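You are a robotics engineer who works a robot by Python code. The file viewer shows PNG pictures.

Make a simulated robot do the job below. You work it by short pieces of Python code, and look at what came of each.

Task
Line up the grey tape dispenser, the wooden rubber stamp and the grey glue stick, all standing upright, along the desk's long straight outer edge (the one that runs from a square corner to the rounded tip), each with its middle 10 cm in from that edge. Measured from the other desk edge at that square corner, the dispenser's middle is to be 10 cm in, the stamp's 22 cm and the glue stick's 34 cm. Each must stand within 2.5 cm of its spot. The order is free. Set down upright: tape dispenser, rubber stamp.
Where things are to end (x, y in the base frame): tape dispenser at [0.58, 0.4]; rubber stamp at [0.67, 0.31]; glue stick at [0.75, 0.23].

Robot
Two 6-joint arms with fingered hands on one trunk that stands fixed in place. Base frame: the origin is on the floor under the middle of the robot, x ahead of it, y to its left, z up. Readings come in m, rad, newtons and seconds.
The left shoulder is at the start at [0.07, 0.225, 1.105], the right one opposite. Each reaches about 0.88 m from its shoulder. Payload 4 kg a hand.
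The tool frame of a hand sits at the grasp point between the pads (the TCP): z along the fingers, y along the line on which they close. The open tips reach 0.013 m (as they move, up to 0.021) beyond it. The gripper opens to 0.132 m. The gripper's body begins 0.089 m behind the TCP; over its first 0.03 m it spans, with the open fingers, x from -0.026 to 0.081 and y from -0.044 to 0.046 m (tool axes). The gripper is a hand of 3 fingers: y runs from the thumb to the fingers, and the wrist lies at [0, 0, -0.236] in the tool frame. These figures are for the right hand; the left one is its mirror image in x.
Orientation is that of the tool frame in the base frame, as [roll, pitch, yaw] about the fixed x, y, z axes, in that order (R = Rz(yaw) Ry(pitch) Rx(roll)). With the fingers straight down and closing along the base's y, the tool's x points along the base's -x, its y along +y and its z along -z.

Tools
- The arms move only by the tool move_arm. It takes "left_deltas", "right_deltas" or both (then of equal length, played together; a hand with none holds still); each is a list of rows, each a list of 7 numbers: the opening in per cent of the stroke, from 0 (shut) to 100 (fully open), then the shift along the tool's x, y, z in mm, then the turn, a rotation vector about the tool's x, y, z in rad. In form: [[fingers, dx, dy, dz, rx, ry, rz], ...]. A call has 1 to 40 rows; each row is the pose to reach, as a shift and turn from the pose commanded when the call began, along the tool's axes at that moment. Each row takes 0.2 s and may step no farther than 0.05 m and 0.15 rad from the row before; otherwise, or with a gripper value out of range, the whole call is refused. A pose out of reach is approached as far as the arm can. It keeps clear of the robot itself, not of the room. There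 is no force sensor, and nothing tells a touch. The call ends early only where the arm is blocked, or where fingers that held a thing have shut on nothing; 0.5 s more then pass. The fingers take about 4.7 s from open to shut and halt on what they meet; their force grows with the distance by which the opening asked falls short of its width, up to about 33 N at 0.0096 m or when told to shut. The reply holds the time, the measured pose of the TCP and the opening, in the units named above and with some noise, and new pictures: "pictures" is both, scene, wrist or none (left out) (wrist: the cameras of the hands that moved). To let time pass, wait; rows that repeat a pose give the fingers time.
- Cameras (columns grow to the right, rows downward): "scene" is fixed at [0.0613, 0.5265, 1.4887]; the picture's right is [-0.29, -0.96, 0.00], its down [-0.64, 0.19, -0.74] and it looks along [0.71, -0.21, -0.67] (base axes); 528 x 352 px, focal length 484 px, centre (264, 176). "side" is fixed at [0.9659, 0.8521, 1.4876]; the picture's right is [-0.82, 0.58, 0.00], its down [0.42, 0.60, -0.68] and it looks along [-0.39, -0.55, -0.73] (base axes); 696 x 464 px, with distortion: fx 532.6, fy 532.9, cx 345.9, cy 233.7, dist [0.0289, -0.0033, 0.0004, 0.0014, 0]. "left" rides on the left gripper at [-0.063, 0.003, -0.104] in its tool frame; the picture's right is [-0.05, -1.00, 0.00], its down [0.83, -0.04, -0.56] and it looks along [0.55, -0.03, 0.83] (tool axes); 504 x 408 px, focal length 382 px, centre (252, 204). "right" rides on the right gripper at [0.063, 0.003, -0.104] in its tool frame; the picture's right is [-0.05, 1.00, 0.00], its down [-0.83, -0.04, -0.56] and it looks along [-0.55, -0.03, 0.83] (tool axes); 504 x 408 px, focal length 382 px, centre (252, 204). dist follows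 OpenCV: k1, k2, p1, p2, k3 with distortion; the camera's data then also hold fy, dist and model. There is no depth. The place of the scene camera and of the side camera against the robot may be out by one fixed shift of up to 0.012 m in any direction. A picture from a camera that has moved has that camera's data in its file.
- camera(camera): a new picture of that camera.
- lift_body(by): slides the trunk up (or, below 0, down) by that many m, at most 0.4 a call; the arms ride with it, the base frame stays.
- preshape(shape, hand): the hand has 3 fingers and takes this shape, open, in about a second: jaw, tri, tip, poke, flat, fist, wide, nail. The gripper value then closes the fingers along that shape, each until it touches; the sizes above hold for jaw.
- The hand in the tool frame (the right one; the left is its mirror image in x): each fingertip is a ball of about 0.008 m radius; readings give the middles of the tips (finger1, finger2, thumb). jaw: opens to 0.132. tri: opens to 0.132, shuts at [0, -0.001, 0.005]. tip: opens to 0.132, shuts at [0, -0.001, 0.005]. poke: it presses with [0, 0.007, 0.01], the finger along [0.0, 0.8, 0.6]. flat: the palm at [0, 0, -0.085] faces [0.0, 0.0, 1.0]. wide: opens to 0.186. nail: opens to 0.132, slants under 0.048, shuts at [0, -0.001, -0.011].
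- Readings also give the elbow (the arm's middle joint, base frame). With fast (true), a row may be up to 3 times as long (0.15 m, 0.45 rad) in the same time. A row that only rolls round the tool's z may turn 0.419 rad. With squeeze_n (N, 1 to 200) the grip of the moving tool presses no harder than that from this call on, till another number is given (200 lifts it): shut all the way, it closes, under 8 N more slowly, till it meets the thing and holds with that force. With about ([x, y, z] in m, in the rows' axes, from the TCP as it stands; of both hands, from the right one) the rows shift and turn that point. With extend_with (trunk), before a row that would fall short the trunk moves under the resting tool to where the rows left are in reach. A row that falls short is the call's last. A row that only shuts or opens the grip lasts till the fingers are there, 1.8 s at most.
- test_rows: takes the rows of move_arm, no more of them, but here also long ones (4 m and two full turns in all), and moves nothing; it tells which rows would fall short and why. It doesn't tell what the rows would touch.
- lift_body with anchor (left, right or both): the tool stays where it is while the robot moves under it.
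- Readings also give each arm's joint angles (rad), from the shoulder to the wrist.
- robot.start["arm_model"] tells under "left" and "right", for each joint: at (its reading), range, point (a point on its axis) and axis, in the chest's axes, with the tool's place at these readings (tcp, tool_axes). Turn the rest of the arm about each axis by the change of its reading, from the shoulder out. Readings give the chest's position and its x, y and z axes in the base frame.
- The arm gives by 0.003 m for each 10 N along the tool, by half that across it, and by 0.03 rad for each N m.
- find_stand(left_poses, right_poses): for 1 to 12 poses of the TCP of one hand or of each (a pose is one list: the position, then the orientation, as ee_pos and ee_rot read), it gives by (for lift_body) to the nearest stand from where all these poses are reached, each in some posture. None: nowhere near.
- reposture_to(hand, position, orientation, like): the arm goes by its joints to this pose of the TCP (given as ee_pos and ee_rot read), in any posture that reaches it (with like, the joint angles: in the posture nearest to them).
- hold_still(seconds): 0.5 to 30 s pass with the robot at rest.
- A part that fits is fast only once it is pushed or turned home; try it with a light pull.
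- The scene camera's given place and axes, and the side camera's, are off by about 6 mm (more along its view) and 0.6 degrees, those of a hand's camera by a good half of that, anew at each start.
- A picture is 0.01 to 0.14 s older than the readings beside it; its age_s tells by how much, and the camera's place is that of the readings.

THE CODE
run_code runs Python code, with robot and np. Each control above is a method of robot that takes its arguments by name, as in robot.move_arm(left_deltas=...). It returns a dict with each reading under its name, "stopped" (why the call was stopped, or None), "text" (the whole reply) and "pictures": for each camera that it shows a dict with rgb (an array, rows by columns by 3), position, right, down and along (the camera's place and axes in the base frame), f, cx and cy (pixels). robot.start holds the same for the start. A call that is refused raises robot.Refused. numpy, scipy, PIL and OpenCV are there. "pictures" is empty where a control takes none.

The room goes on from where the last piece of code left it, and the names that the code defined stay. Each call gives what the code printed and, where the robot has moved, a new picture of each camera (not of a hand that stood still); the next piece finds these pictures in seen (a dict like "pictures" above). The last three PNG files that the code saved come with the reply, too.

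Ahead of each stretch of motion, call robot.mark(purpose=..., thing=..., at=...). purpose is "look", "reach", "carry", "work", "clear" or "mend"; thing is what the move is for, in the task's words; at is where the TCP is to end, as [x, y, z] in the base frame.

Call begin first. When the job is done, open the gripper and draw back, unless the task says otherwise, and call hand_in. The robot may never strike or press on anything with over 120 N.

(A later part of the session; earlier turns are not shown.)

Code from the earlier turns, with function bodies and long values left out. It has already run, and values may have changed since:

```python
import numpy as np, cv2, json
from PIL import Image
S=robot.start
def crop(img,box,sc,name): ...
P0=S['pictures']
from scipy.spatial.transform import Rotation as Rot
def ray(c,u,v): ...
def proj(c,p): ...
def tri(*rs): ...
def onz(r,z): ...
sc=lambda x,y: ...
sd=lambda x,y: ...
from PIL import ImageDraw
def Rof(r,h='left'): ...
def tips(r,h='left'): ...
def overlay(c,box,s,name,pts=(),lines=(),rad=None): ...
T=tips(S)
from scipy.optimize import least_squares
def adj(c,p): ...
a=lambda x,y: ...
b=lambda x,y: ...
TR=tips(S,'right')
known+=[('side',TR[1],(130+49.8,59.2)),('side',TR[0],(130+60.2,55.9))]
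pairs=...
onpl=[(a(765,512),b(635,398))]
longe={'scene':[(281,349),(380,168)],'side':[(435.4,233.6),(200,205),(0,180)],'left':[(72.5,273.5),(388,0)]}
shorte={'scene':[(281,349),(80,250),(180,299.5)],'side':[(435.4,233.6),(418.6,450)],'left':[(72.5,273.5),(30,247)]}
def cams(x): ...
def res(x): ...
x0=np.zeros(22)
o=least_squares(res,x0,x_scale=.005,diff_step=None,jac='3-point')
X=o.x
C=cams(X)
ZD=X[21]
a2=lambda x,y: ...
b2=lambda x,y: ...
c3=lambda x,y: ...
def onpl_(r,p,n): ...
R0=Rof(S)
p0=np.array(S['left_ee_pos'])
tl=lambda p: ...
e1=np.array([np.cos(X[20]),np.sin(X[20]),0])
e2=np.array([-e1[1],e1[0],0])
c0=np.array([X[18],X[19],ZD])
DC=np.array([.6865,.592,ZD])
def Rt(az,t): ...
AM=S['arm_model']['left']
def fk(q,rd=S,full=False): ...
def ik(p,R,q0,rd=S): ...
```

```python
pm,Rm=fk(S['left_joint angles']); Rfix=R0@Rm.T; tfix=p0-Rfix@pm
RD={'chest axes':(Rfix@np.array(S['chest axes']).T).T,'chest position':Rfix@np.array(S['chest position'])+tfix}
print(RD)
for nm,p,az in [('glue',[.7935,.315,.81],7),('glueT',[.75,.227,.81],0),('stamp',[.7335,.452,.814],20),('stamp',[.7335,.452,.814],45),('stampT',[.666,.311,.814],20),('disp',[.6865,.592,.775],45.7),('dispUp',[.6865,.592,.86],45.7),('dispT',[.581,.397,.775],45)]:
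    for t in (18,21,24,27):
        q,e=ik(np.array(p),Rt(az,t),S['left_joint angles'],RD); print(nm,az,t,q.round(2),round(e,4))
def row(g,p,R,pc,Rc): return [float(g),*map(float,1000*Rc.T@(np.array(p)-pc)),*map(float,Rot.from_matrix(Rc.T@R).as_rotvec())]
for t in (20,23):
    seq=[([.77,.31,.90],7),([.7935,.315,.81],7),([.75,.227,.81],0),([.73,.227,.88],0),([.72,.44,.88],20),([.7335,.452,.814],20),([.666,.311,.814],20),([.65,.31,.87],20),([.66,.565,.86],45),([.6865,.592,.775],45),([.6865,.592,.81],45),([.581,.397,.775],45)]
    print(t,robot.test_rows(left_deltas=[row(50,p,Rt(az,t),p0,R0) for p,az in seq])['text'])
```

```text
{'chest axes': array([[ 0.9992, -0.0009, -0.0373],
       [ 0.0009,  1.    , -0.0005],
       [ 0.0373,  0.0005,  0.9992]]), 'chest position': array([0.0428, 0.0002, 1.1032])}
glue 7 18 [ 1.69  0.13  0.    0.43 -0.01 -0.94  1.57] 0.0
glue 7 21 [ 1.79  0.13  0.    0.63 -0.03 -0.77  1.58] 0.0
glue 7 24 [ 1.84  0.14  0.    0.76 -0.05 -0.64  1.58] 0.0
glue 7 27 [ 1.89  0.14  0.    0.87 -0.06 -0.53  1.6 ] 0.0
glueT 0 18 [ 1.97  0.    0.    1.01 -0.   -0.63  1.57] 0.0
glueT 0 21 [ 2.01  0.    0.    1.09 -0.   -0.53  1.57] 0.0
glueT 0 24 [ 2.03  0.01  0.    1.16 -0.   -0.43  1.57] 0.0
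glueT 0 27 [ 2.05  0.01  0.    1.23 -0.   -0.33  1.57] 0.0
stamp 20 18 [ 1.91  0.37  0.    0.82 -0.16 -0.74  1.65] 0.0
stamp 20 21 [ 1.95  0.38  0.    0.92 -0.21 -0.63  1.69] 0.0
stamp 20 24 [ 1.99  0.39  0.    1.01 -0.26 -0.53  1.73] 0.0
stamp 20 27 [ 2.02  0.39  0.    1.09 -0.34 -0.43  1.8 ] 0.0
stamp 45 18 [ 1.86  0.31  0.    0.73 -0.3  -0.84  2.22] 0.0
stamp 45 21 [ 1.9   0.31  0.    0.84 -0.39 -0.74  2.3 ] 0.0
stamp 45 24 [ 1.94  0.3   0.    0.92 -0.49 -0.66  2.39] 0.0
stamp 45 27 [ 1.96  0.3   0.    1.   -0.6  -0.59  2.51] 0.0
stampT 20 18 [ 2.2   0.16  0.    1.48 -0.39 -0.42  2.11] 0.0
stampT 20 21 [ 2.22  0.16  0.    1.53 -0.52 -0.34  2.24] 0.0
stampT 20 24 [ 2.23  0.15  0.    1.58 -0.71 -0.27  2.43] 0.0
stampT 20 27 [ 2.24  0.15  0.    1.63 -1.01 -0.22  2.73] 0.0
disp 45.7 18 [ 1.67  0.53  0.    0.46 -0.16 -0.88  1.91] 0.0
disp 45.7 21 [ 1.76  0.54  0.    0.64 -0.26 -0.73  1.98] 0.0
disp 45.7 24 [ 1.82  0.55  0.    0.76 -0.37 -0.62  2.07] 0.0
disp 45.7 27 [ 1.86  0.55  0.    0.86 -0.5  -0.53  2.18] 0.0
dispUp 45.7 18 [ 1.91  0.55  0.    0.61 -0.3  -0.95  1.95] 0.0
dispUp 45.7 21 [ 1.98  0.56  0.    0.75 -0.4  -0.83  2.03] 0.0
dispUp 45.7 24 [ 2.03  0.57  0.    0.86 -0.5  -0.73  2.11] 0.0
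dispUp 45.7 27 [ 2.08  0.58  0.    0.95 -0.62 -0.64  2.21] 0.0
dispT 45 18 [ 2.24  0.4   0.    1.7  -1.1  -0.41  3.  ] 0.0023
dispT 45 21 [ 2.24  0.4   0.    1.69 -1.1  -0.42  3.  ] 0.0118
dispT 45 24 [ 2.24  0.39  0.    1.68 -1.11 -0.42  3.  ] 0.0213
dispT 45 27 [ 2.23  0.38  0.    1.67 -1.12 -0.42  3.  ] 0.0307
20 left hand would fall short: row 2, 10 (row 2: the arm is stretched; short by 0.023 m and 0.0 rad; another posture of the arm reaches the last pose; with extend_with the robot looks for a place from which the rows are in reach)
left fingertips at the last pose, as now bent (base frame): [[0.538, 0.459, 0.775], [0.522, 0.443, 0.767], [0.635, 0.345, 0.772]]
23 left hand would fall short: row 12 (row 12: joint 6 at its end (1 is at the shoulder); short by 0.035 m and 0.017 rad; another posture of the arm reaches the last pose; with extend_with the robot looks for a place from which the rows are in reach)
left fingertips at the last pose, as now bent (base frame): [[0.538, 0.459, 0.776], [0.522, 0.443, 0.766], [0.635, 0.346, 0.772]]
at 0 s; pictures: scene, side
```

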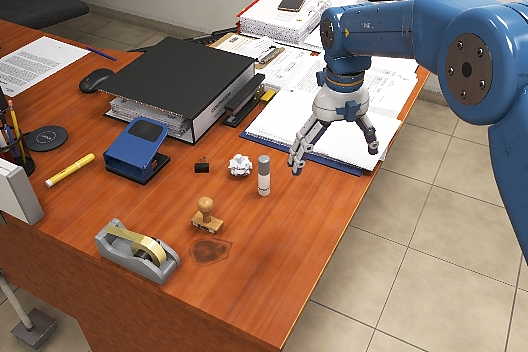

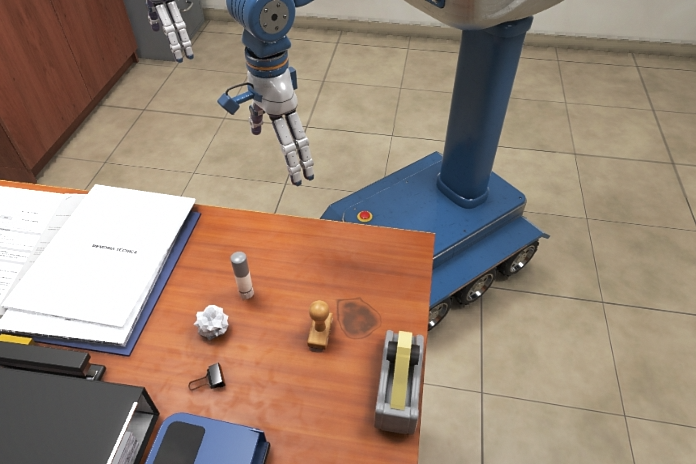

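```python
for drop in (0.06,0.08,0.1,0.12):
  for nmr,rd in (('raw',S),('fix',RD)):
    r2={'chest axes':rd['chest axes'],'chest position':np.array(rd['chest position'])-drop*np.array(rd['chest axes'])[2]}
    for nm,p,az in [('glue',[.7935,.315,.81],7),('disp',[.6865,.592,.775],45.7),('dispT',[.581,.397,.772],45)]:
        for t in (22,):
            q,e=ik(np.array(p),Rt(az,t),S['left_joint angles'],r2); print(drop,nmr,nm,az,t,q.round(2),round(e,4))
pose=lambda p,R:[*map(float,p),*map(float,Rot.from_matrix(R).as_euler('xyz'))]
for t in (18,20,22,24):
    print(t,robot.find_stand(left_poses=[pose([.7935,.315,.81],Rt(7,t)),pose([.6865,.592,.772],Rt(45.7,t)),pose([.581,.397,.772],Rt(45,t))])['text'])
```

```text
0.06 raw glue 7 22 [ 1.72  0.13  0.    0.35 -0.02 -0.99  1.57] 0.0
0.06 raw disp 45.7 22 [ 1.77  0.52  0.    0.5  -0.26 -0.88  1.97] 0.0
0.06 raw dispT 45 22 [ 2.33  0.37  0.    1.7  -1.09 -0.48  3.  ] 0.0016
0.06 fix glue 7 22 [ 1.92  0.14  0.    0.7  -0.05 -0.81  1.59] 0.0
0.06 fix disp 45.7 22 [ 1.93  0.56  0.    0.75 -0.39 -0.77  2.04] 0.0
0.06 fix dispT 45 22 [ 2.39  0.4   0.    1.76 -1.12 -0.49  3.  ] 0.0072
0.08 raw glue 7 22 [ 1.75  0.13  0.    0.34 -0.02 -1.02  1.57] 0.0
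0.08 raw disp 45.7 22 [ 1.81  0.52  0.    0.52 -0.28 -0.9   1.97] 0.0
0.08 raw dispT 45 22 [ 2.38  0.37  0.    1.72 -1.07 -0.5   2.98] 0.0
0.08 fix glue 7 22 [ 1.95  0.14  0.    0.7  -0.06 -0.85  1.59] 0.0
0.08 fix disp 45.7 22 [ 1.97  0.56  0.    0.76 -0.41 -0.8   2.04] 0.0
0.08 fix dispT 45 22 [ 2.44  0.4   0.    1.78 -1.12 -0.52  3.  ] 0.0039
0.1 raw glue 7 22 [ 1.76  0.13  0.    0.3  -0.02 -1.07  1.57] 0.0
0.1 raw disp 45.7 22 [ 1.85  0.52  0.    0.53 -0.3  -0.93  1.97] 0.0
0.1 raw dispT 45 22 [ 2.43  0.37  0.    1.72 -1.02 -0.54  2.92] 0.0
0.1 fix glue 7 22 [ 1.97  0.14  0.    0.68 -0.06 -0.89  1.59] 0.0
0.1 fix disp 45.7 22 [ 2.01  0.56  0.    0.76 -0.42 -0.83  2.04] 0.0
0.1 fix dispT 45 22 [ 2.49  0.4   0.    1.8  -1.12 -0.55  3.  ] 0.0003
0.12 raw glue 7 22 [ 1.73  0.13  0.    0.19 -0.02 -1.16  1.57] 0.0003
0.12 raw disp 45.7 22 [ 1.88  0.52  0.    0.52 -0.31 -0.97  1.97] 0.0
0.12 raw dispT 45 22 [ 2.47  0.37  0.    1.72 -0.97 -0.58  2.87] 0.0
0.12 fix glue 7 22 [ 1.99  0.13  0.    0.66 -0.06 -0.93  1.59] 0.0
0.12 fix disp 45.7 22 [ 2.04  0.56  0.    0.75 -0.43 -0.87  2.04] 0.0
0.12 fix dispT 45 22 [ 2.54  0.4   0.    1.8  -1.07 -0.58  2.95] 0.0
18 by: None
20 by: None
22 by: None
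24 by: None
at 0 s; pictures: scene, side
```

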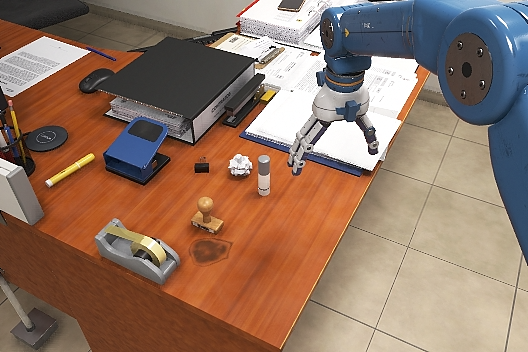

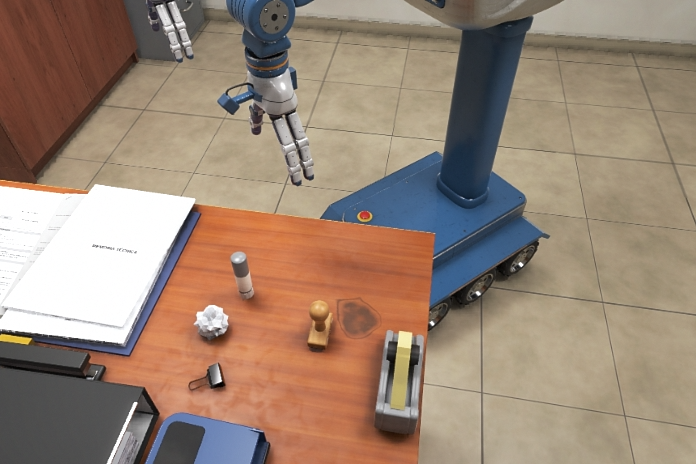

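```python
for t in (21,22,23,24,25):
  for az in (30,34,38):
    seq=[([.65,.31,.87],20),([.66,.565,.86],45),([.6865,.592,.772],45.7),([.6865,.592,.81],45.7),([.581,.397,.80],az),([.581,.397,.77],az)]
    q,e=ik(np.array([.581,.397,.77]),Rt(az,t),S['left_joint angles'],RD)
    print(t,az,q.round(2),robot.test_rows(left_deltas=[row(50,p,Rt(az_,t),p0,R0) for p,az_ in seq])['text'].split('\n')[0][:130])
```

```text
21 30 [ 2.26  0.47  0.    1.76 -1.41 -0.32  3.  ] left hand would fall short: row 3 (row 3: the arm is stretched; short by 0.003 m and 0.0 rad; another posture of the arm reaches t
21 34 [ 2.25  0.45  0.    1.75 -1.32 -0.34  3.  ] left hand would fall short: row 3 (row 3: the arm is stretched; short by 0.003 m and 0.0 rad; another posture of the arm reaches t
21 38 [ 2.24  0.43  0.    1.72 -1.24 -0.37  3.  ] left hand would fall short: row 3 (row 3: the arm is stretched; short by 0.003 m and 0.0 rad; another posture of the arm reaches t
22 30 [ 2.26  0.47  0.    1.76 -1.41 -0.32  3.  ] every row is in reach
22 34 [ 2.25  0.45  0.    1.74 -1.33 -0.34  3.  ] every row is in reach
22 38 [ 2.24  0.43  0.    1.72 -1.25 -0.37  3.  ] left hand would fall short: row 6 (row 6: joint 6 at its end (1 is at the shoulder); short by 0.011 m and 0.017 rad; another postu
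23 30 [ 2.26  0.47  0.    1.76 -1.42 -0.32  3.  ] every row is in reach
23 34 [ 2.25  0.45  0.    1.74 -1.33 -0.34  3.  ] left hand would fall short: row 6 (row 6: joint 6 at its end (1 is at the shoulder); short by 0.021 m and 0.017 rad; another postu
23 38 [ 2.24  0.42  0.    1.72 -1.25 -0.37  3.  ] left hand would fall short: row 5, 6 (row 5: joint 6 at its end (1 is at the shoulder); short by 0.012 m and 0.017 rad; another po
24 30 [ 2.26  0.47  0.    1.76 -1.42 -0.32  3.  ] left hand would fall short: row 6 (row 6: joint 6 at its end (1 is at the shoulder); short by 0.031 m and 0.017 rad; another postu
24 34 [ 2.25  0.45  0.    1.74 -1.33 -0.34  3.  ] left hand would fall short: row 5, 6 (row 5: joint 6 at its end (1 is at the shoulder); short by 0.012 m and 0.017 rad; another po
24 38 [ 2.24  0.42  0.    1.72 -1.25 -0.37  3.  ] left hand would fall short: row 5, 6 (row 5: joint 6 at its end (1 is at the shoulder); short by 0.023 m and 0.017 rad; another po
25 30 [ 2.26  0.47  0.    1.76 -1.42 -0.32  3.  ] left hand would fall short: row 5, 6 (row 5: joint 6 at its end (1 is at the shoulder); short by 0.013 m and 0.017 rad; another po
25 34 [ 2.25  0.45  0.    1.74 -1.34 -0.34  3.  ] left hand would fall short: row 5, 6 (row 5: joint 6 at its end (1 is at the shoulder); short by 0.023 m and 0.017 rad; another po
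25 38 [ 2.24  0.42  0.    1.72 -1.25 -0.37  3.  ] left hand would fall short: row 5, 6 (row 5: joint 6 at its end (1 is at the shoulder); short by 0.034 m and 0.017 rad; another po
at 0 s; pictures: scene, side
```

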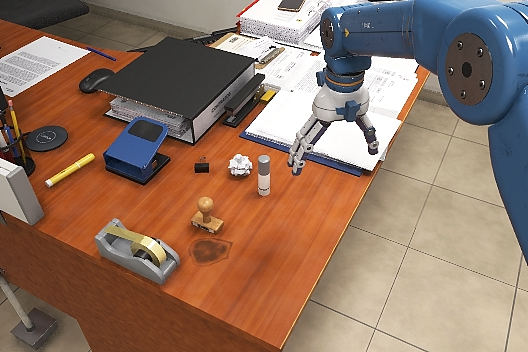

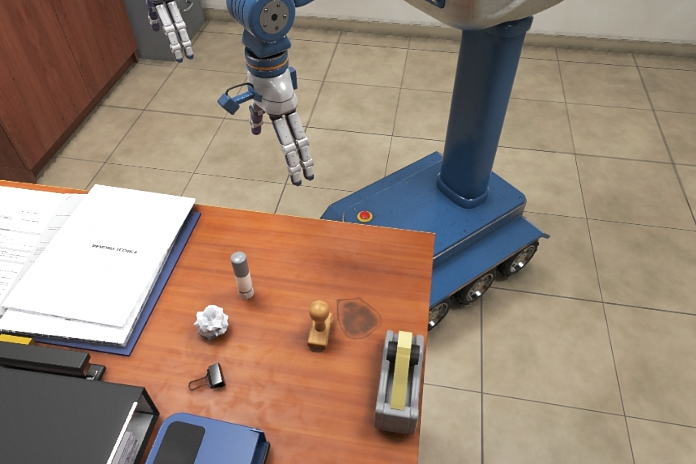

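```python
def ikw(p,R,drop,mode):
    rd=S if mode=='raw' else RD
    r2={'chest axes':rd['chest axes'],'chest position':np.array(rd['chest position'])-drop*np.array(rd['chest axes'])[2]}
    return ik(np.array(p),R,S['left_joint angles'],r2)
for m in ('raw','fix'):
    print(m)
    for nm,p,az,t,d in [('d21',[.6865,.592,.772],45.7,21,0),('d21',[.6865,.592,.772],45.7,21,.03),('T22/34',[.581,.397,.77],34,22,0),('T22/38',[.581,.397,.77],38,22,0),('T23/30',[.581,.397,.77],30,23,0),
      ('glue',[.7935,.315,.80],10,26,.14),('glueUp',[.7935,.315,.83],10,26,.14),('glueT',[.75,.227,.80],0,26,.14),('stampPre',[.71,.44,.87],25,22,.14),('stamp',[.7335,.452,.814],25,22,.14),('stampT',[.666,.311,.814],25,22,.14),
      ('dispPre',[.655,.56,.86],45.7,22,.14),('disp',[.682,.587,.775],45.7,22,.14),('dispUp',[.682,.587,.81],45.7,22,.14),('dispT',[.576,.392,.775],45,22,.14),('dispT',[.576,.392,.775],45,21,.14)]:
        q,e=ikw(p,Rt(az,t),d,m); print(nm,az,t,d,q.round(2),round(e,4))
```

```text
raw
d21 45.7 21 0 [ 1.48  0.5   0.    0.19 -0.08 -0.95  1.91] 0.0017
d21 45.7 21 0.03 [ 1.61  0.51  0.    0.33 -0.15 -0.93  1.93] 0.0
T22/34 34 22 0 [ 2.19  0.41  0.    1.68 -1.29 -0.32  3.  ] 0.0028
T22/38 38 22 0 [ 2.18  0.39  0.    1.66 -1.21 -0.35  3.  ] 0.005
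T23/30 30 23 0 [ 2.2   0.43  0.    1.7  -1.38 -0.3   3.  ] 0.0037
glue 10 26 0.14 [ 1.95  0.12  0.    0.6  -0.09 -0.89  1.66] 0.0
glueUp 10 26 0.14 [ 1.97  0.12  0.    0.56 -0.09 -0.96  1.66] 0.0
glueT 0 26 0.14 [ 2.19  0.01  0.    1.08 -0.   -0.65  1.57] 0.0
stampPre 25 22 0.14 [ 2.26  0.34  0.    0.91 -0.32 -0.96  1.84] 0.0
stamp 25 22 0.14 [ 2.07  0.34  0.    0.74 -0.25 -0.94  1.79] 0.0
stampT 25 22 0.14 [ 2.41  0.12  0.    1.42 -0.36 -0.65  2.16] 0.0
dispPre 45.7 22 0.14 [ 2.29  0.53  0.    0.9  -0.55 -1.    2.13] 0.0
disp 45.7 22 0.14 [ 1.97  0.52  0.    0.61 -0.36 -0.96  2.  ] 0.0
dispUp 45.7 22 0.14 [ 2.01  0.52  0.    0.57 -0.37 -1.03  1.99] 0.0
dispT 45 22 0.14 [ 2.53  0.36  0.    1.74 -0.94 -0.61  2.84] 0.0
dispT 45 21 0.14 [ 2.53  0.36  0.    1.73 -0.9  -0.62  2.8 ] 0.0
fix
d21 45.7 21 0 [ 1.75  0.54  0.    0.63 -0.26 -0.73  1.98] 0.0
d21 45.7 21 0.03 [ 1.83  0.55  0.    0.68 -0.31 -0.76  2.  ] 0.0
T22/34 34 22 0 [ 2.25  0.45  0.    1.74 -1.33 -0.34  3.  ] 0.0086
T22/38 38 22 0 [ 2.24  0.43  0.    1.72 -1.25 -0.37  3.  ] 0.0111
T23/30 30 23 0 [ 2.26  0.47  0.    1.76 -1.42 -0.32  3.  ] 0.0093
glue 10 26 0.14 [ 2.08  0.13  0.    0.81 -0.12 -0.79  1.68] 0.0
glueUp 10 26 0.14 [ 2.11  0.13  0.    0.78 -0.11 -0.86  1.68] 0.0
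glueT 0 26 0.14 [ 2.27  0.01  0.    1.2  -0.   -0.6   1.57] 0.0
stampPre 25 22 0.14 [ 2.36  0.36  0.    1.04 -0.38 -0.91  1.88] 0.0
stamp 25 22 0.14 [ 2.19  0.36  0.    0.9  -0.31 -0.87  1.83] 0.0
stampT 25 22 0.14 [ 2.48  0.13  0.    1.51 -0.4  -0.62  2.2 ] 0.0
dispPre 45.7 22 0.14 [ 2.4   0.56  0.    1.03 -0.64 -0.97  2.18] 0.0
disp 45.7 22 0.14 [ 2.11  0.56  0.    0.8  -0.47 -0.88  2.06] 0.0
dispUp 45.7 22 0.14 [ 2.16  0.55  0.    0.78 -0.48 -0.96  2.05] 0.0
dispT 45 22 0.14 [ 2.6   0.39  0.    1.82 -1.02 -0.62  2.91] 0.0
dispT 45 21 0.14 [ 2.6   0.4   0.    1.8  -0.98 -0.63  2.87] 0.0
at 0 s; pictures: none, as the robot has not moved
```

```python
from scipy.spatial.transform import Slerp
from math import comb
def plan(r,ctrl,R1,g,n,g0=None,rot=(0,1),ease=True):
    """Bezier from the measured pose through control points; eased timing"""
    pc=np.array(r['left_ee_pos']); Rc=Rof(r); Pn=np.array([pc,*ctrl],float); k=len(Pn)-1
    u=np.linspace(0,1,400); B=sum(comb(k,i)*((1-u)**(k-i)*u**i)[:,None]*Pn[i] for i in range(k+1))
    L=np.r_[0,np.cumsum(np.linalg.norm(np.diff(B,axis=0),axis=1))]; L/=L[-1]
    sl=Slerp([0,1],Rot.from_matrix([Rc,R1])); rows=[];W=[]
    for i in range(1,n+1):
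        s=i/n; s=s*s*(3-2*s) if ease else s
        p=np.array([np.interp(s,L,B[:,j]) for j in range(3)]); R=sl(np.clip((s-rot[0])/(rot[1]-rot[0]),0,1)).as_matrix()
        rows.append(row(g(i/n) if callable(g) else g,p,R,pc,Rc)); W.append(p)
    return rows,np.array(W)
def show(r):
    R=Rof(r); print('t',r['time'],'stop',r['stopped'],'p',r['left_ee_pos'],'az %.1f tilt %.1f side %.1f'%(np.degrees(np.arctan2(-R[0,1],R[1,1])),np.degrees(np.arcsin(-R[2,0])),np.degrees(np.arcsin(R[2,1]))),'gap',r['left_finger_gap'],r['left_fingertips'],r['left_joint angles'],r['chest position'],r['chest axes'][0])
GL=np.array([.7935,.315,.80])
robot.mark(purpose='reach',thing='grey glue stick',at=GL.tolist())
r=robot.lift_body(by=-0.14); show(r); print(r['text'])
pc=np.array(r['left_ee_pos']); Rc=Rof(r)
for t in (23,24,25,26):
    seq=[([.755,.305,.805],15,t),(GL,15,t),(GL+[0,0,.02],15,t),([.75,.227,.80],5,t),([.71,.44,.87],25,22),([.7335,.452,.814],25,22),([.666,.311,.814],25,22),([.655,.56,.86],45,22),([.684,.589,.772],45.7,22),([.684,.589,.80],45.7,22),([.576,.392,.772],45,22)]
    print(t,robot.test_rows(left_deltas=[row(50,p,Rt(az,tt),pc,Rc) for p,az,tt in seq])['text'].split('\n')[0])
```

```text
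t 2.3 stop None p [0.6586, 0.2236, 0.7976] az -0.0 tilt -0.2 side -0.0 gap 0.132 [[-0.0118, 0.0737, 0.005], [0.0121, 0.0741, 0.005], [0.0001, -0.0752, 0.0039]] [2.264, 0.0, 0.0, 1.107, 0.0, -1.14, 1.571] [0.0172, -0.0003, 0.9641] [0.9998, 0.0, -0.019]
time: 2.3
left_ee_pos: [0.6586, 0.2236, 0.7976]
left_ee_rot: [-3.141, -0.003, 3.141]
left_finger_gap: 0.132
left_shape: jaw
left_fingertips: [[-0.0118, 0.0737, 0.005], [0.0121, 0.0741, 0.005], [0.0001, -0.0752, 0.0039]]
left_joint angles: [2.264, 0.0, 0.0, 1.107, 0.0, -1.14, 1.571]
left_elbow: [0.3335, 0.2235, 1.1474]
right_ee_pos: [0.6592, -0.2246, 0.8007]
right_ee_rot: [-3.141, -0.002, -3.142]
right_finger_gap: 0.132
right_shape: jaw
right_fingertips: [[0.0121, 0.0737, 0.005], [-0.0106, 0.0738, 0.0047], [-0.0006, -0.0744, 0.0043]]
right_joint angles: [2.265, 0.0, 0.0, 1.108, 0.0, -1.141, -1.571]
right_elbow: [0.3355, -0.2237, 1.1496]
trunk travel left (down, up): [-0.498, 0.342]
chest position: [0.0172, -0.0003, 0.9641]
chest axes: [[0.9998, 0.0, -0.019], [0.0, 1.0, 0.0], [0.019, 0.0, 0.9998]]
23 every row is in reach
24 every row is in reach
25 every row is in reach
26 every row is in reach
at 2 s; pictures: scene, right, left, side
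```

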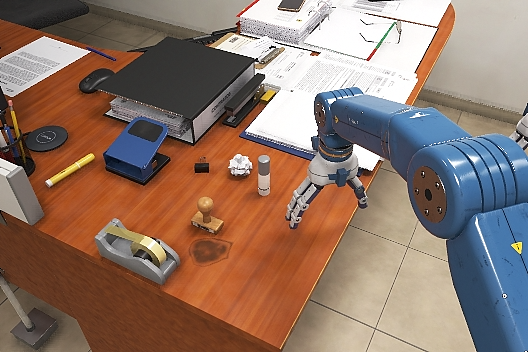

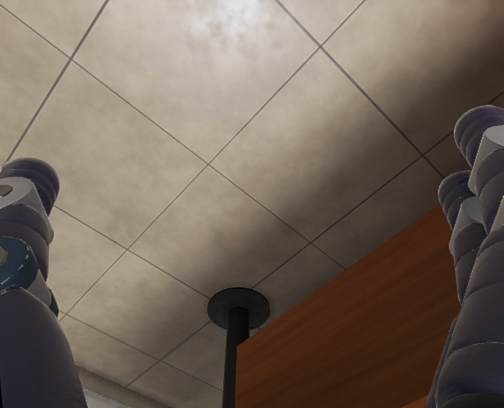

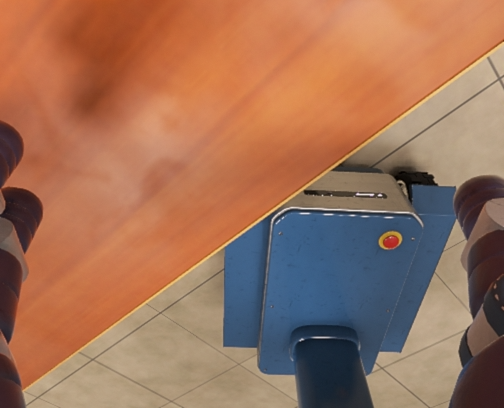

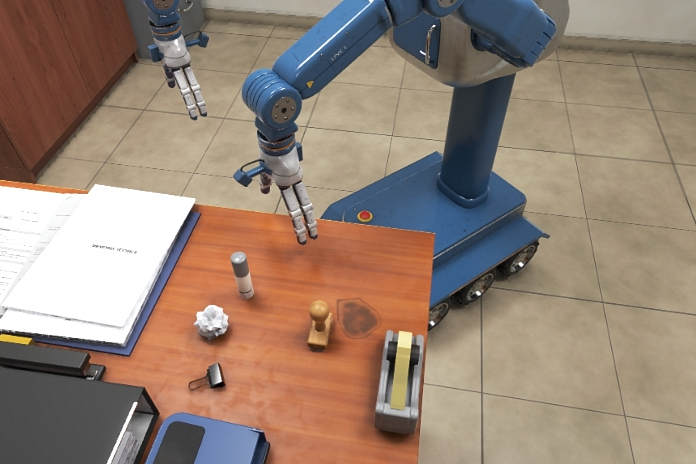

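```python
P1=seen; r1=r
hv=lambda az:np.array([np.cos(np.radians(az)),np.sin(np.radians(az)),0]); UP=np.array([0,0,1.])
RG=Rt(15,24); pre=GL-0.028*hv(15)+0.004*UP
rows,W=plan(r,[pre-0.04*hv(15)+.002*UP,pre],RG,45,11)
r=robot.move_arm(left_deltas=rows,pictures='both'); show(r)
```

```text
t 5.4 stop None p [0.7672, 0.3091, 0.8054] az 14.8 tilt 24.1 side -0.1 gap 0.0592 [[-0.0115, 0.0371, 0.0042], [0.0119, 0.037, 0.0049], [0.0002, -0.0397, 0.0039]] [2.187, 0.113, 0.0, 1.0, -0.182, -0.756, 1.829] [0.0175, -0.0003, 0.9641] [0.9998, 0.0, -0.0193]
at 5 s; pictures: scene, left, side
```

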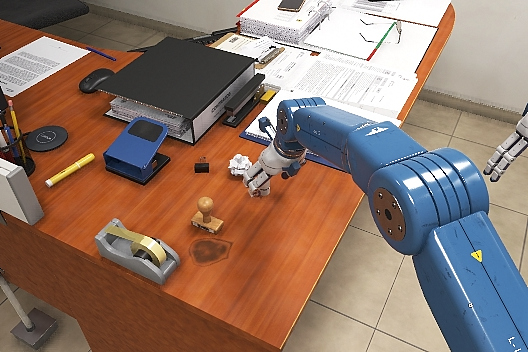

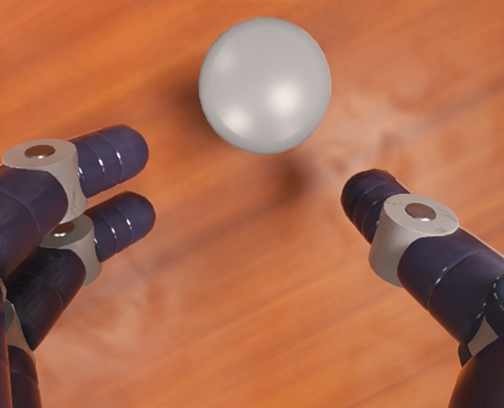

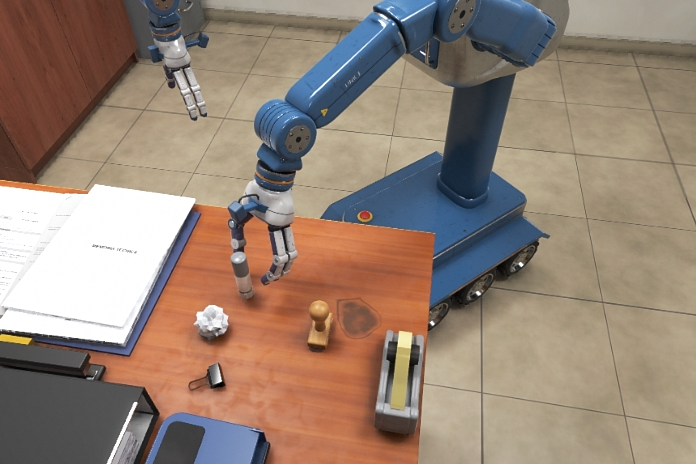

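```python
P2=seen; r2=r
def CC(P): return {'scene':adj(P['scene'],X[:6]),'side':adj(P['side'],X[6:12]),'left':P.get('left')}
c=P2['left']; print(c['position'])
print(onz(ray(c,265.3,85.5),.845), tri(ray(c,265.3,85.5),ray(C['side'],*b(143,187)),ray(C['scene'],*a(920,94))))
print('diam',np.linalg.norm(onz(ray(c,199,87),.845)-onz(ray(c,331.5,87),.845)))
overlay(c,(0,0,504,408),2,'a.png',tips(r),rad=.008)
overlay(CC(P2)['side'],(200,190,340,320),7,'b.png',tips(r),rad=.008)
print('edge',[(onz(ray(P1['left'],*u),ZD)-c0)@e2 for u in [(504,41),(25,388),(270,215)]])
```

```text
[0.7804 0.3168 0.9257]
[0.792  0.3157 0.845 ] (array([0.7926, 0.3151, 0.8478]), [0.0012264533833596773, 0.001016804019180514, 0.0004092384598414534])
diam 0.02702367741210526
edge [np.float64(-0.0004416988856997294), np.float64(-0.0003386855370275419), np.float64(-0.0024112298532847536)]
at 5 s; pictures: a.png, b.png
```

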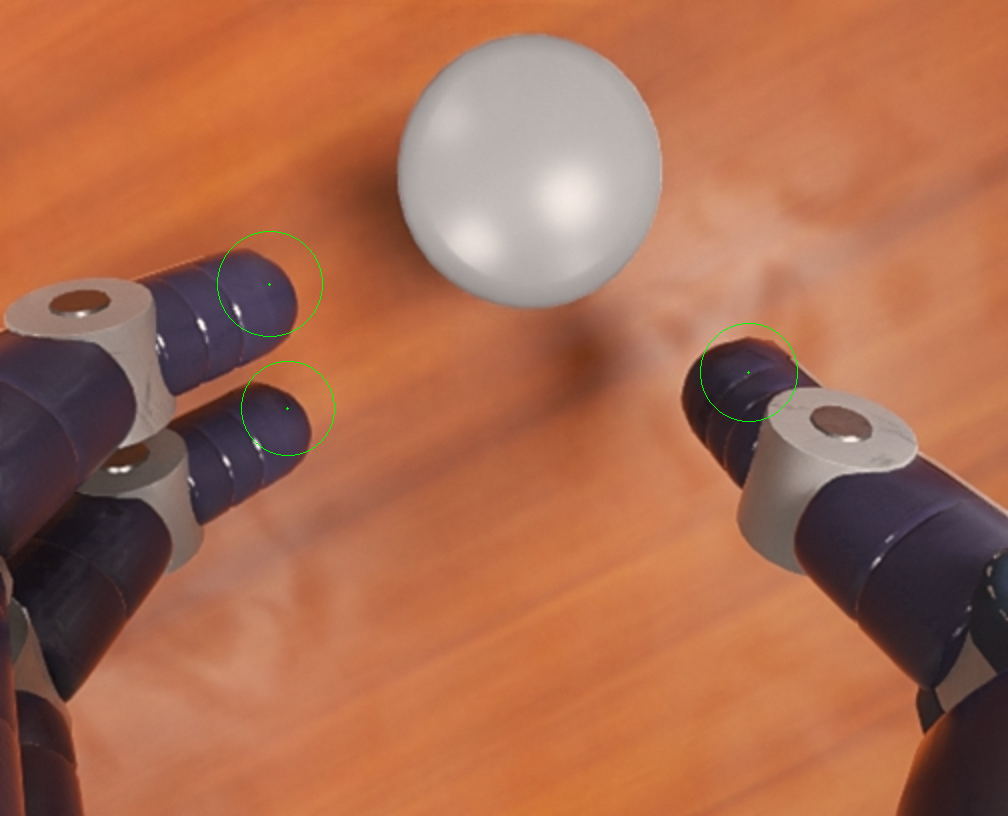

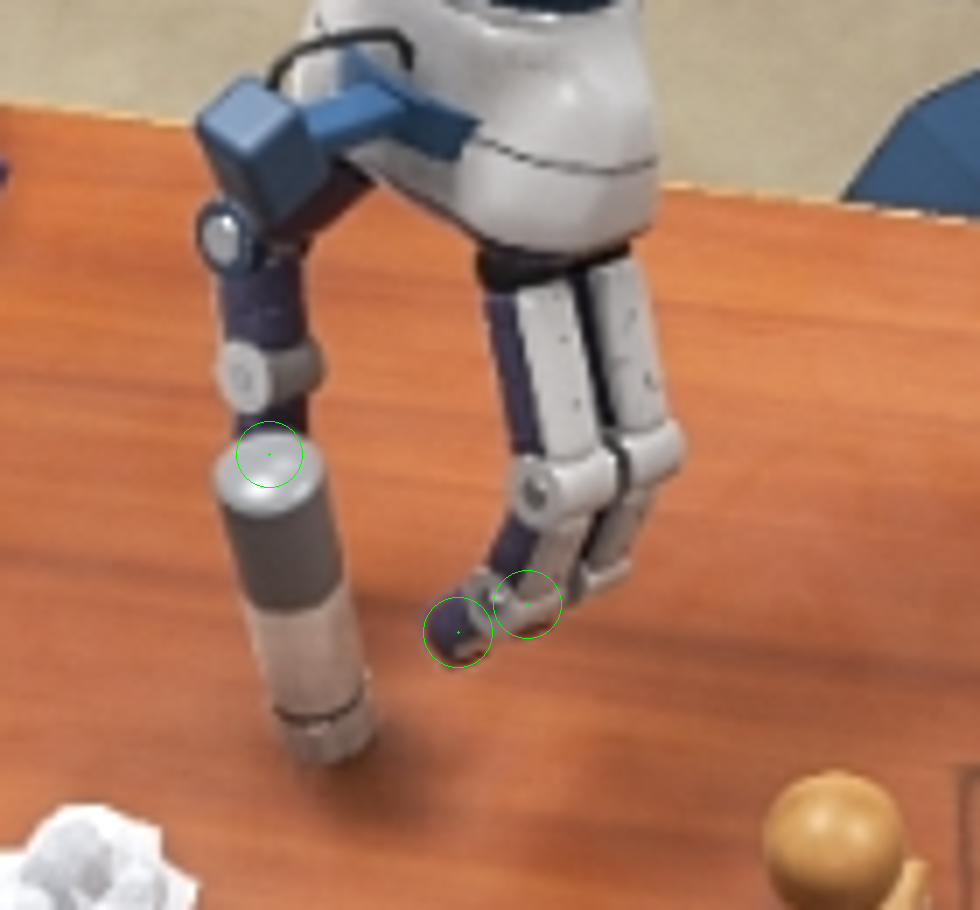

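```python
G0=np.array([.7945,.314,.801]); GL=G0-RG@np.array([0,.0005,.0045])
robot.mark(purpose='reach',thing='grey glue stick',at=GL.tolist())
rows,W=plan(r,[GL],RG,lambda s:45-10*s,4)
rows.append([0]+rows[-1][1:])
r=robot.move_arm(left_deltas=rows,pictures='both',squeeze_n=8); show(r)
P3=r['pictures']; print(P3.keys())
sdp=robot.camera(camera='side')['pictures']['side']
overlay(adj(sdp,X[6:12]),(190,200,320,320),8,'b.png',tips(r),rad=.008)
```

```text
t 8.7 stop None p [0.7924, 0.3126, 0.8055] az 15.3 tilt 23.9 side -0.0 gap 0.0181 [[-0.0121, 0.0173, 0.0056], [0.0114, 0.0169, 0.0047], [0.0, -0.0168, 0.0036]] [2.066, 0.11, 0.0, 0.763, -0.147, -0.873, 1.801] [0.0175, -0.0003, 0.9641] [0.9998, 0.0, -0.0193]
dict_keys(['scene', 'left'])
at 9 s; pictures: scene, left, side, b.png
```

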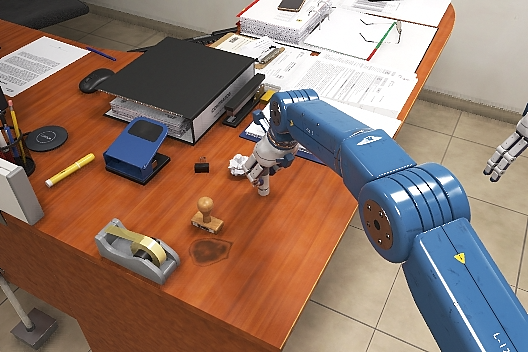

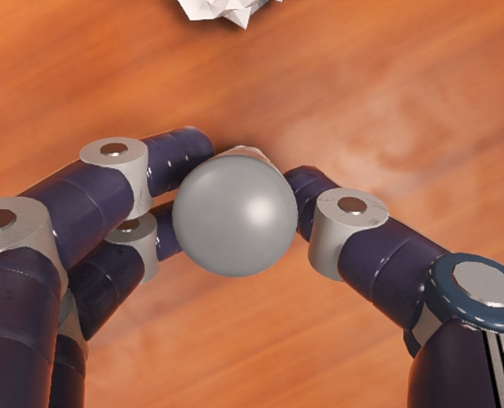

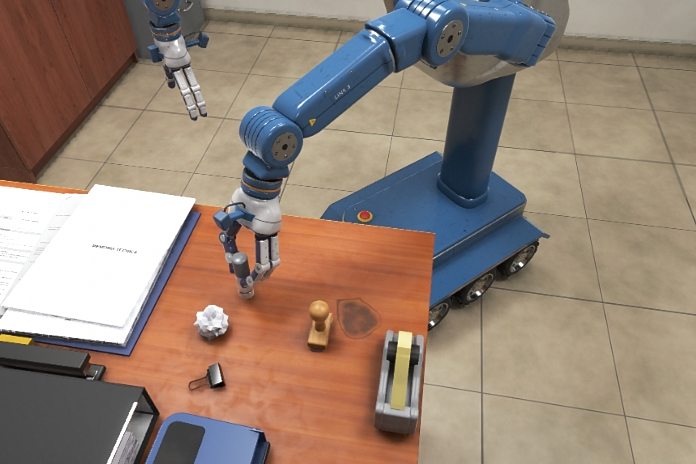

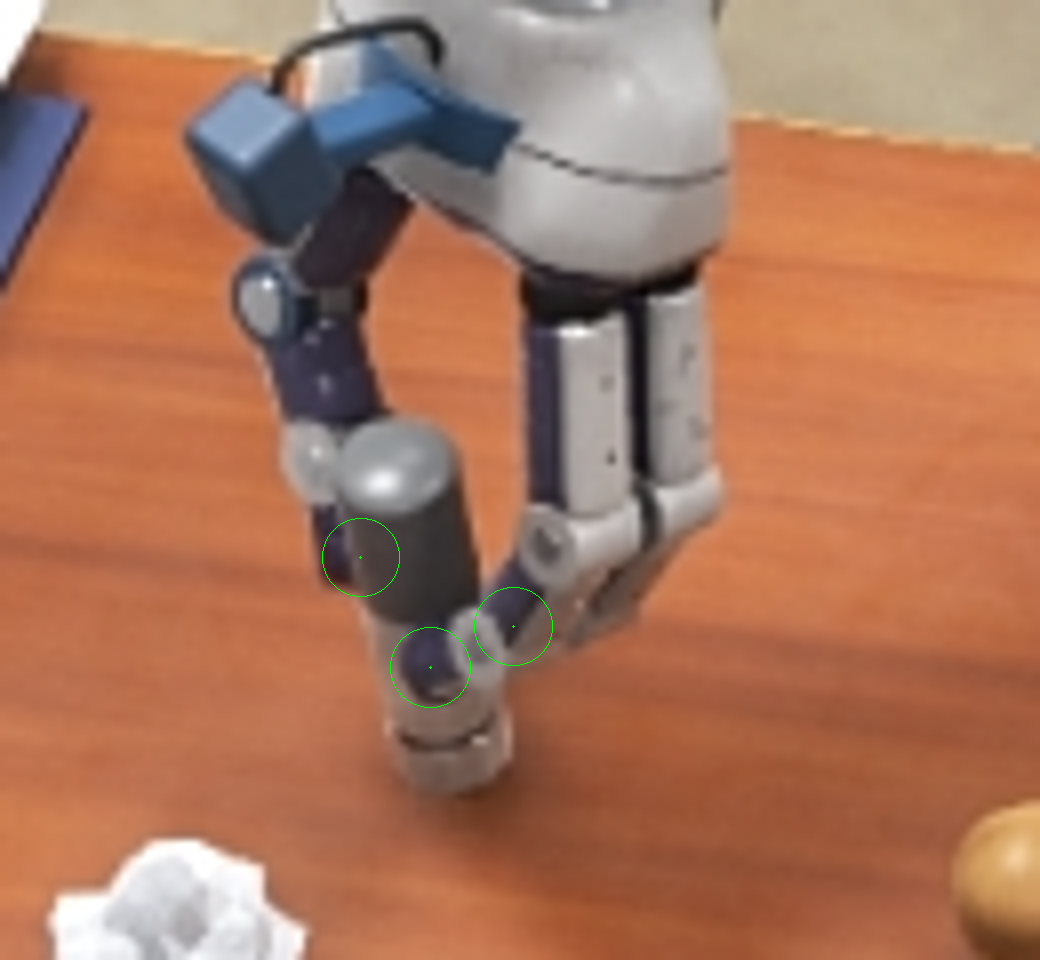

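```python
r3=r; P3=seen
print('top',onz(ray(P3['left'],235,215.5),.845))
zg=r['left_ee_pos'][2]
RG2=Rt(15,24); GT=np.array([.751,.227,.801])-RG2@np.array([0,.0005,.0045]); GT[2]=zg
robot.mark(purpose='carry',thing='grey glue stick',at=GT.tolist())
pc=np.array(r['left_ee_pos'])
rows,W=plan(r,[pc+.035*UP,GT+.04*UP,GT+.009*UP],RG2,0,9)
print(robot.test_rows(left_deltas=rows)['text'].split('\n')[0])
r=robot.move_arm(left_deltas=rows,pictures='both'); show(r)
sdp=robot.camera(camera='side')['pictures']['side']
bt=np.array(r['left_ee_pos'])+Rof(r)@np.array([0,.0005,.0045])
overlay(adj(sdp,X[6:12]),(190,170,310,290),8,'b.png',[bt-.049*UP,bt+.046*UP])
overlay(adj(r['pictures']['scene'],X[:6]),(270,130,360,210),10,'a.png',[bt-.049*UP,bt+.046*UP])
```

```text
top [0.7886 0.3171 0.845 ]
every row is in reach
t 10.8 stop None p [0.7493, 0.2259, 0.8142] az 14.9 tilt 23.9 side -0.1 gap 0.0186 [[-0.0124, 0.0169, 0.0052], [0.0114, 0.0169, 0.0047], [0.0, -0.0168, 0.0036]] [2.274, -0.049, 0.0, 1.143, -0.138, -0.714, 1.962] [0.0176, -0.0002, 0.9641] [0.9998, 0.0, -0.0194]
at 11 s; pictures: scene, left, side, b.png, a.png
```

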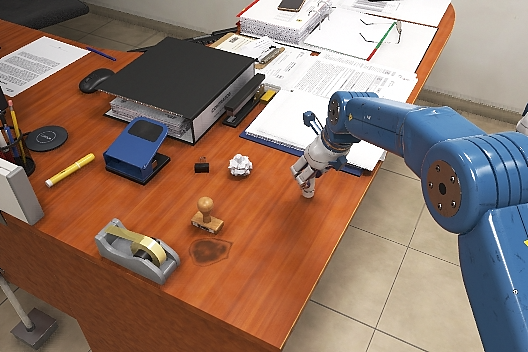

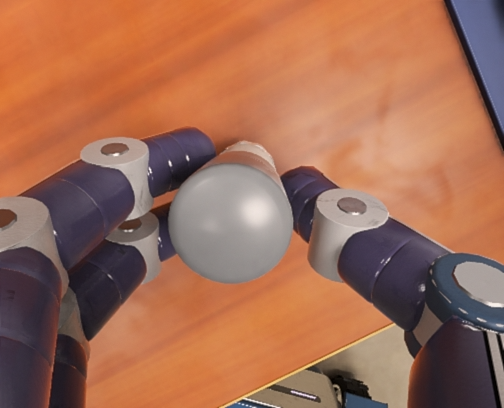

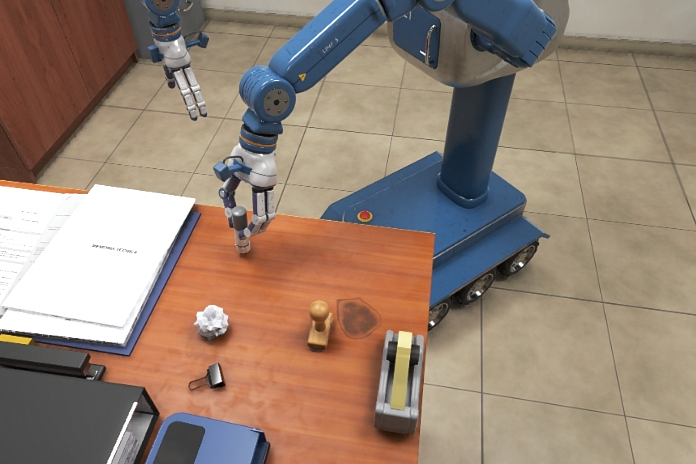

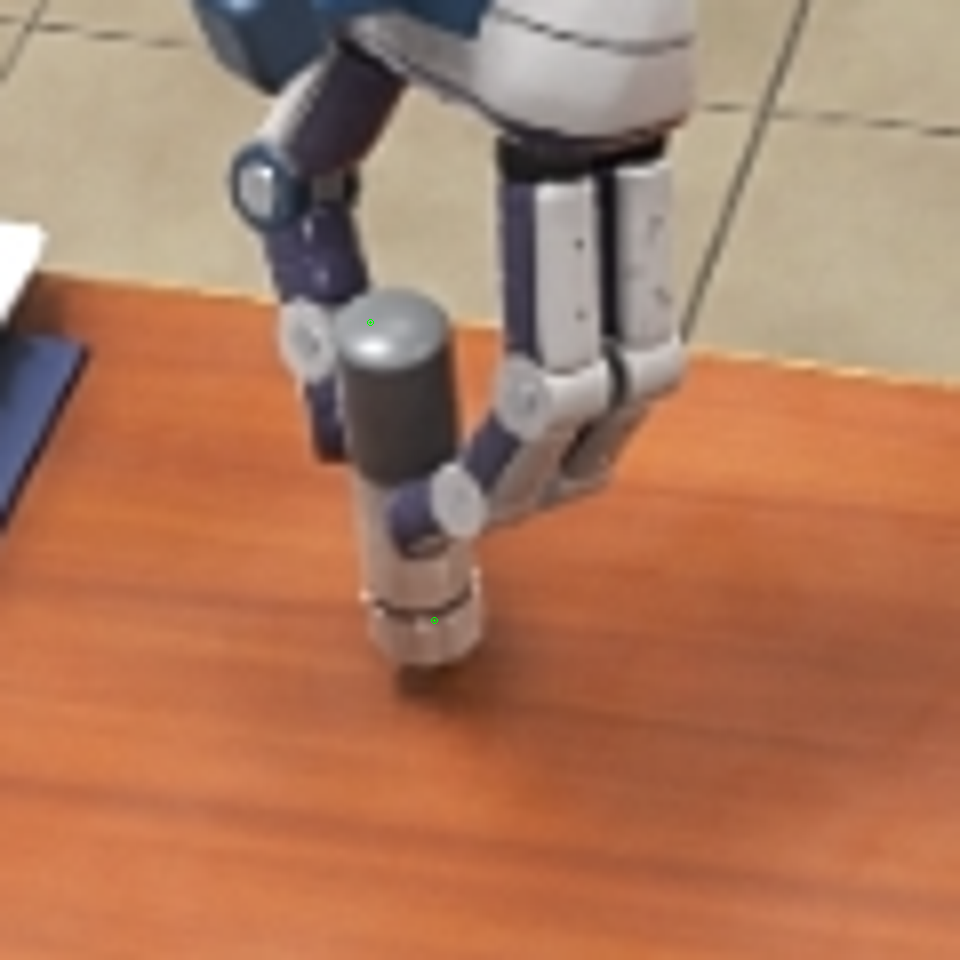

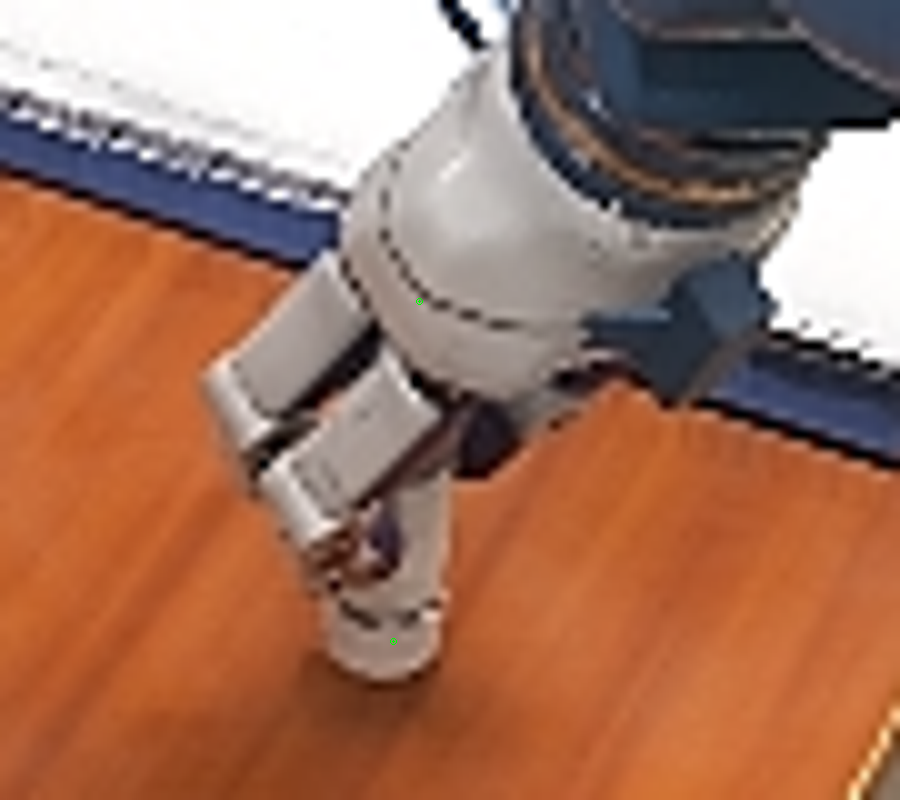

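```python
ax=np.array([-.0066,.0014,.095]); ax/=np.linalg.norm(ax)
Rc_=Rot.from_rotvec(np.cross(ax,UP)).as_matrix()@Rof(r)
ztip=(np.array(r3['left_ee_pos'])+Rof(r3)@np.array([0,.0005,.0045]))[2]
GT=np.array([.751,.227,ztip-.001])-Rc_@np.array([0,.0005,.0045])
robot.mark(purpose='carry',thing='grey glue stick',at=GT.tolist())
rows,W=plan(r,[GT],Rc_,0,4,rot=(0,.8))
r=robot.move_arm(left_deltas=rows,pictures='wrist'); show(r)
Image.fromarray(r['pictures']['left']['rgb']).save('a.png')
robot.mark(purpose='clear',thing='grey glue stick',at=GT.tolist())
r=robot.move_arm(left_deltas=[[46,0,0,0,0,0,0]]); show(r)
```

```text
t 11.8 stop None p [0.7497, 0.2266, 0.8065] az 15.0 tilt 20.6 side 1.9 gap 0.0186 [[-0.0124, 0.0169, 0.0052], [0.0114, 0.0169, 0.0047], [0.0, -0.0168, 0.0036]] [2.211, -0.052, 0.0, 1.033, -0.143, -0.829, 1.953] [0.0176, -0.0003, 0.9641] [0.9998, 0.0, -0.0193]
t 12.9 stop None p [0.7488, 0.2273, 0.8036] az 15.0 tilt 20.6 side 1.9 gap 0.0598 [[-0.0123, 0.038, 0.005], [0.0119, 0.0372, 0.0048], [-0.0011, -0.0389, 0.0035]] [2.211, -0.052, 0.0, 1.037, -0.143, -0.826, 1.953] [0.0175, -0.0003, 0.9641] [0.9998, 0.0, -0.0193]
at 13 s; pictures: scene, left, side, a.png
```

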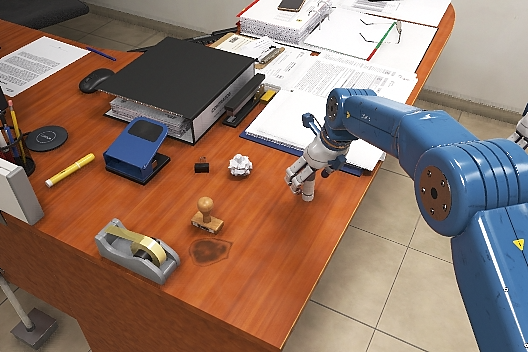

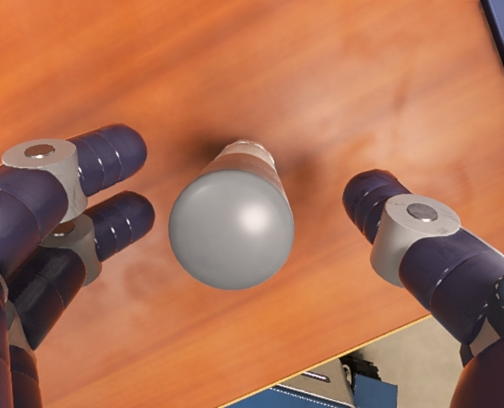

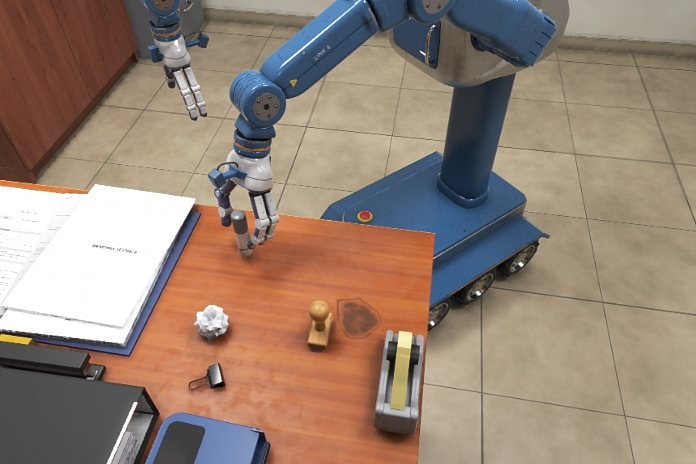

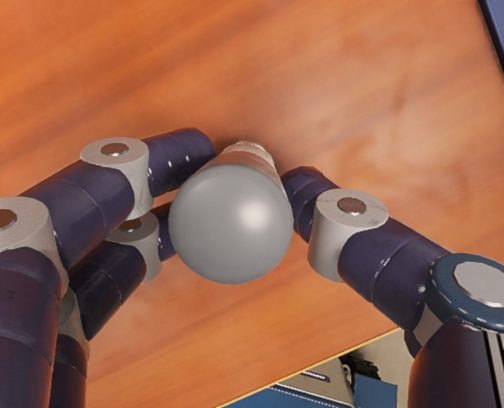

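```python
def handpts(gap):
    y=gap/2+.008; P=[]
    for x in (-.012,.012):
        ch=np.array([[x,y,.005],[x,y+.008,-.016],[x,min(y+.016,.062),-.045],[x,.032,-.095]])
        P+=[ch[i]+(ch[i+1]-ch[i])*s for i in range(3) for s in np.linspace(0,1,5)]
    ch=np.array([[0,-y-.002,.004],[0,-y-.008,-.016],[0,-min(y+.016,.062),-.045],[0,-.032,-.095]])
    P+=[ch[i]+(ch[i+1]-ch[i])*s for i in range(3) for s in np.linspace(0,1,5)]
    P+=[np.array([x,yy,-.098]) for x in (-.075,-.04,0,.02) for yy in (-.035,0,.035)]
    return np.array(P)
def clear(r,rows,cyls):
    pc=np.array(r['left_ee_pos']); Rc=Rof(r); out=[]
    for w in rows:
        Q=pc+Rc@np.array(w[1:4])/1000+handpts(w[0]*.00132)@(Rc@Rot.from_rotvec(w[4:]).as_matrix()).T
        out.append([np.min(np.hypot(np.maximum(np.hypot(Q[:,0]-x,Q[:,1]-y)-rad,0),np.maximum(Q[:,2]-top,0)))-.01 for x,y,rad,top in cyls])
    return np.array(out)
RS=Rt(25,22); K0=np.array([.734,.451,.8125]); SG=K0-RS@np.array([0,.0005,.0045])
pc=np.array(r['left_ee_pos']); pre=SG-.024*hv(25)+.018*UP
rows,W=plan(r,[pc-.095*hv(15)+.045*UP,pre-.085*hv(25)+.05*UP,pre],RS,46,13)
cl=clear(r,rows,[(.7505,.2265,.0135,.849),(.734,.451,.016,.83)]); print(np.c_[W,cl])
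tx=robot.test_rows(left_deltas=rows)['text'].split('\n')[0]; print(tx)
if cl.min()>.011 and 'every row' in tx:
    robot.mark(purpose='reach',thing='wooden rubber stamp',at=SG.tolist())
    r=robot.move_arm(left_deltas=rows); show(r)
```

```text
[[0.7445 0.2263 0.8057 0.0156 0.1509]
 [0.7323 0.2252 0.812  0.0166 0.1536]
 [0.7143 0.2292 0.8218 0.0191 0.1529]
 [0.6951 0.2431 0.8334 0.0237 0.1449]
 [0.6793 0.267  0.844  0.0337 0.1283]
 [0.6691 0.2971 0.8522 0.0509 0.1071]
 [0.6647 0.3302 0.8573 0.0731 0.085 ]
 [0.6661 0.3631 0.8588 0.0959 0.0645]
 [0.673  0.3927 0.8566 0.1155 0.0469]
 [0.6844 0.4159 0.8508 0.1289 0.0328]
 [0.6971 0.4307 0.8434 0.1357 0.0223]
 [0.7071 0.4377 0.8371 0.1384 0.0162]
 [0.7109 0.4397 0.8347 0.139  0.0144]]
every row is in reach
t 16.0 stop None p [0.7129, 0.4393, 0.8357] az 24.8 tilt 21.8 side -0.1 gap 0.0598 [[-0.0123, 0.038, 0.005], [0.0119, 0.0372, 0.0048], [-0.0011, -0.0389, 0.0035]] [2.327, 0.365, 0.0, 1.084, -0.384, -0.836, 1.892] [0.0175, -0.0003, 0.9641] [0.9998, 0.0, -0.0193]
at 16 s; pictures: scene, left, side
```

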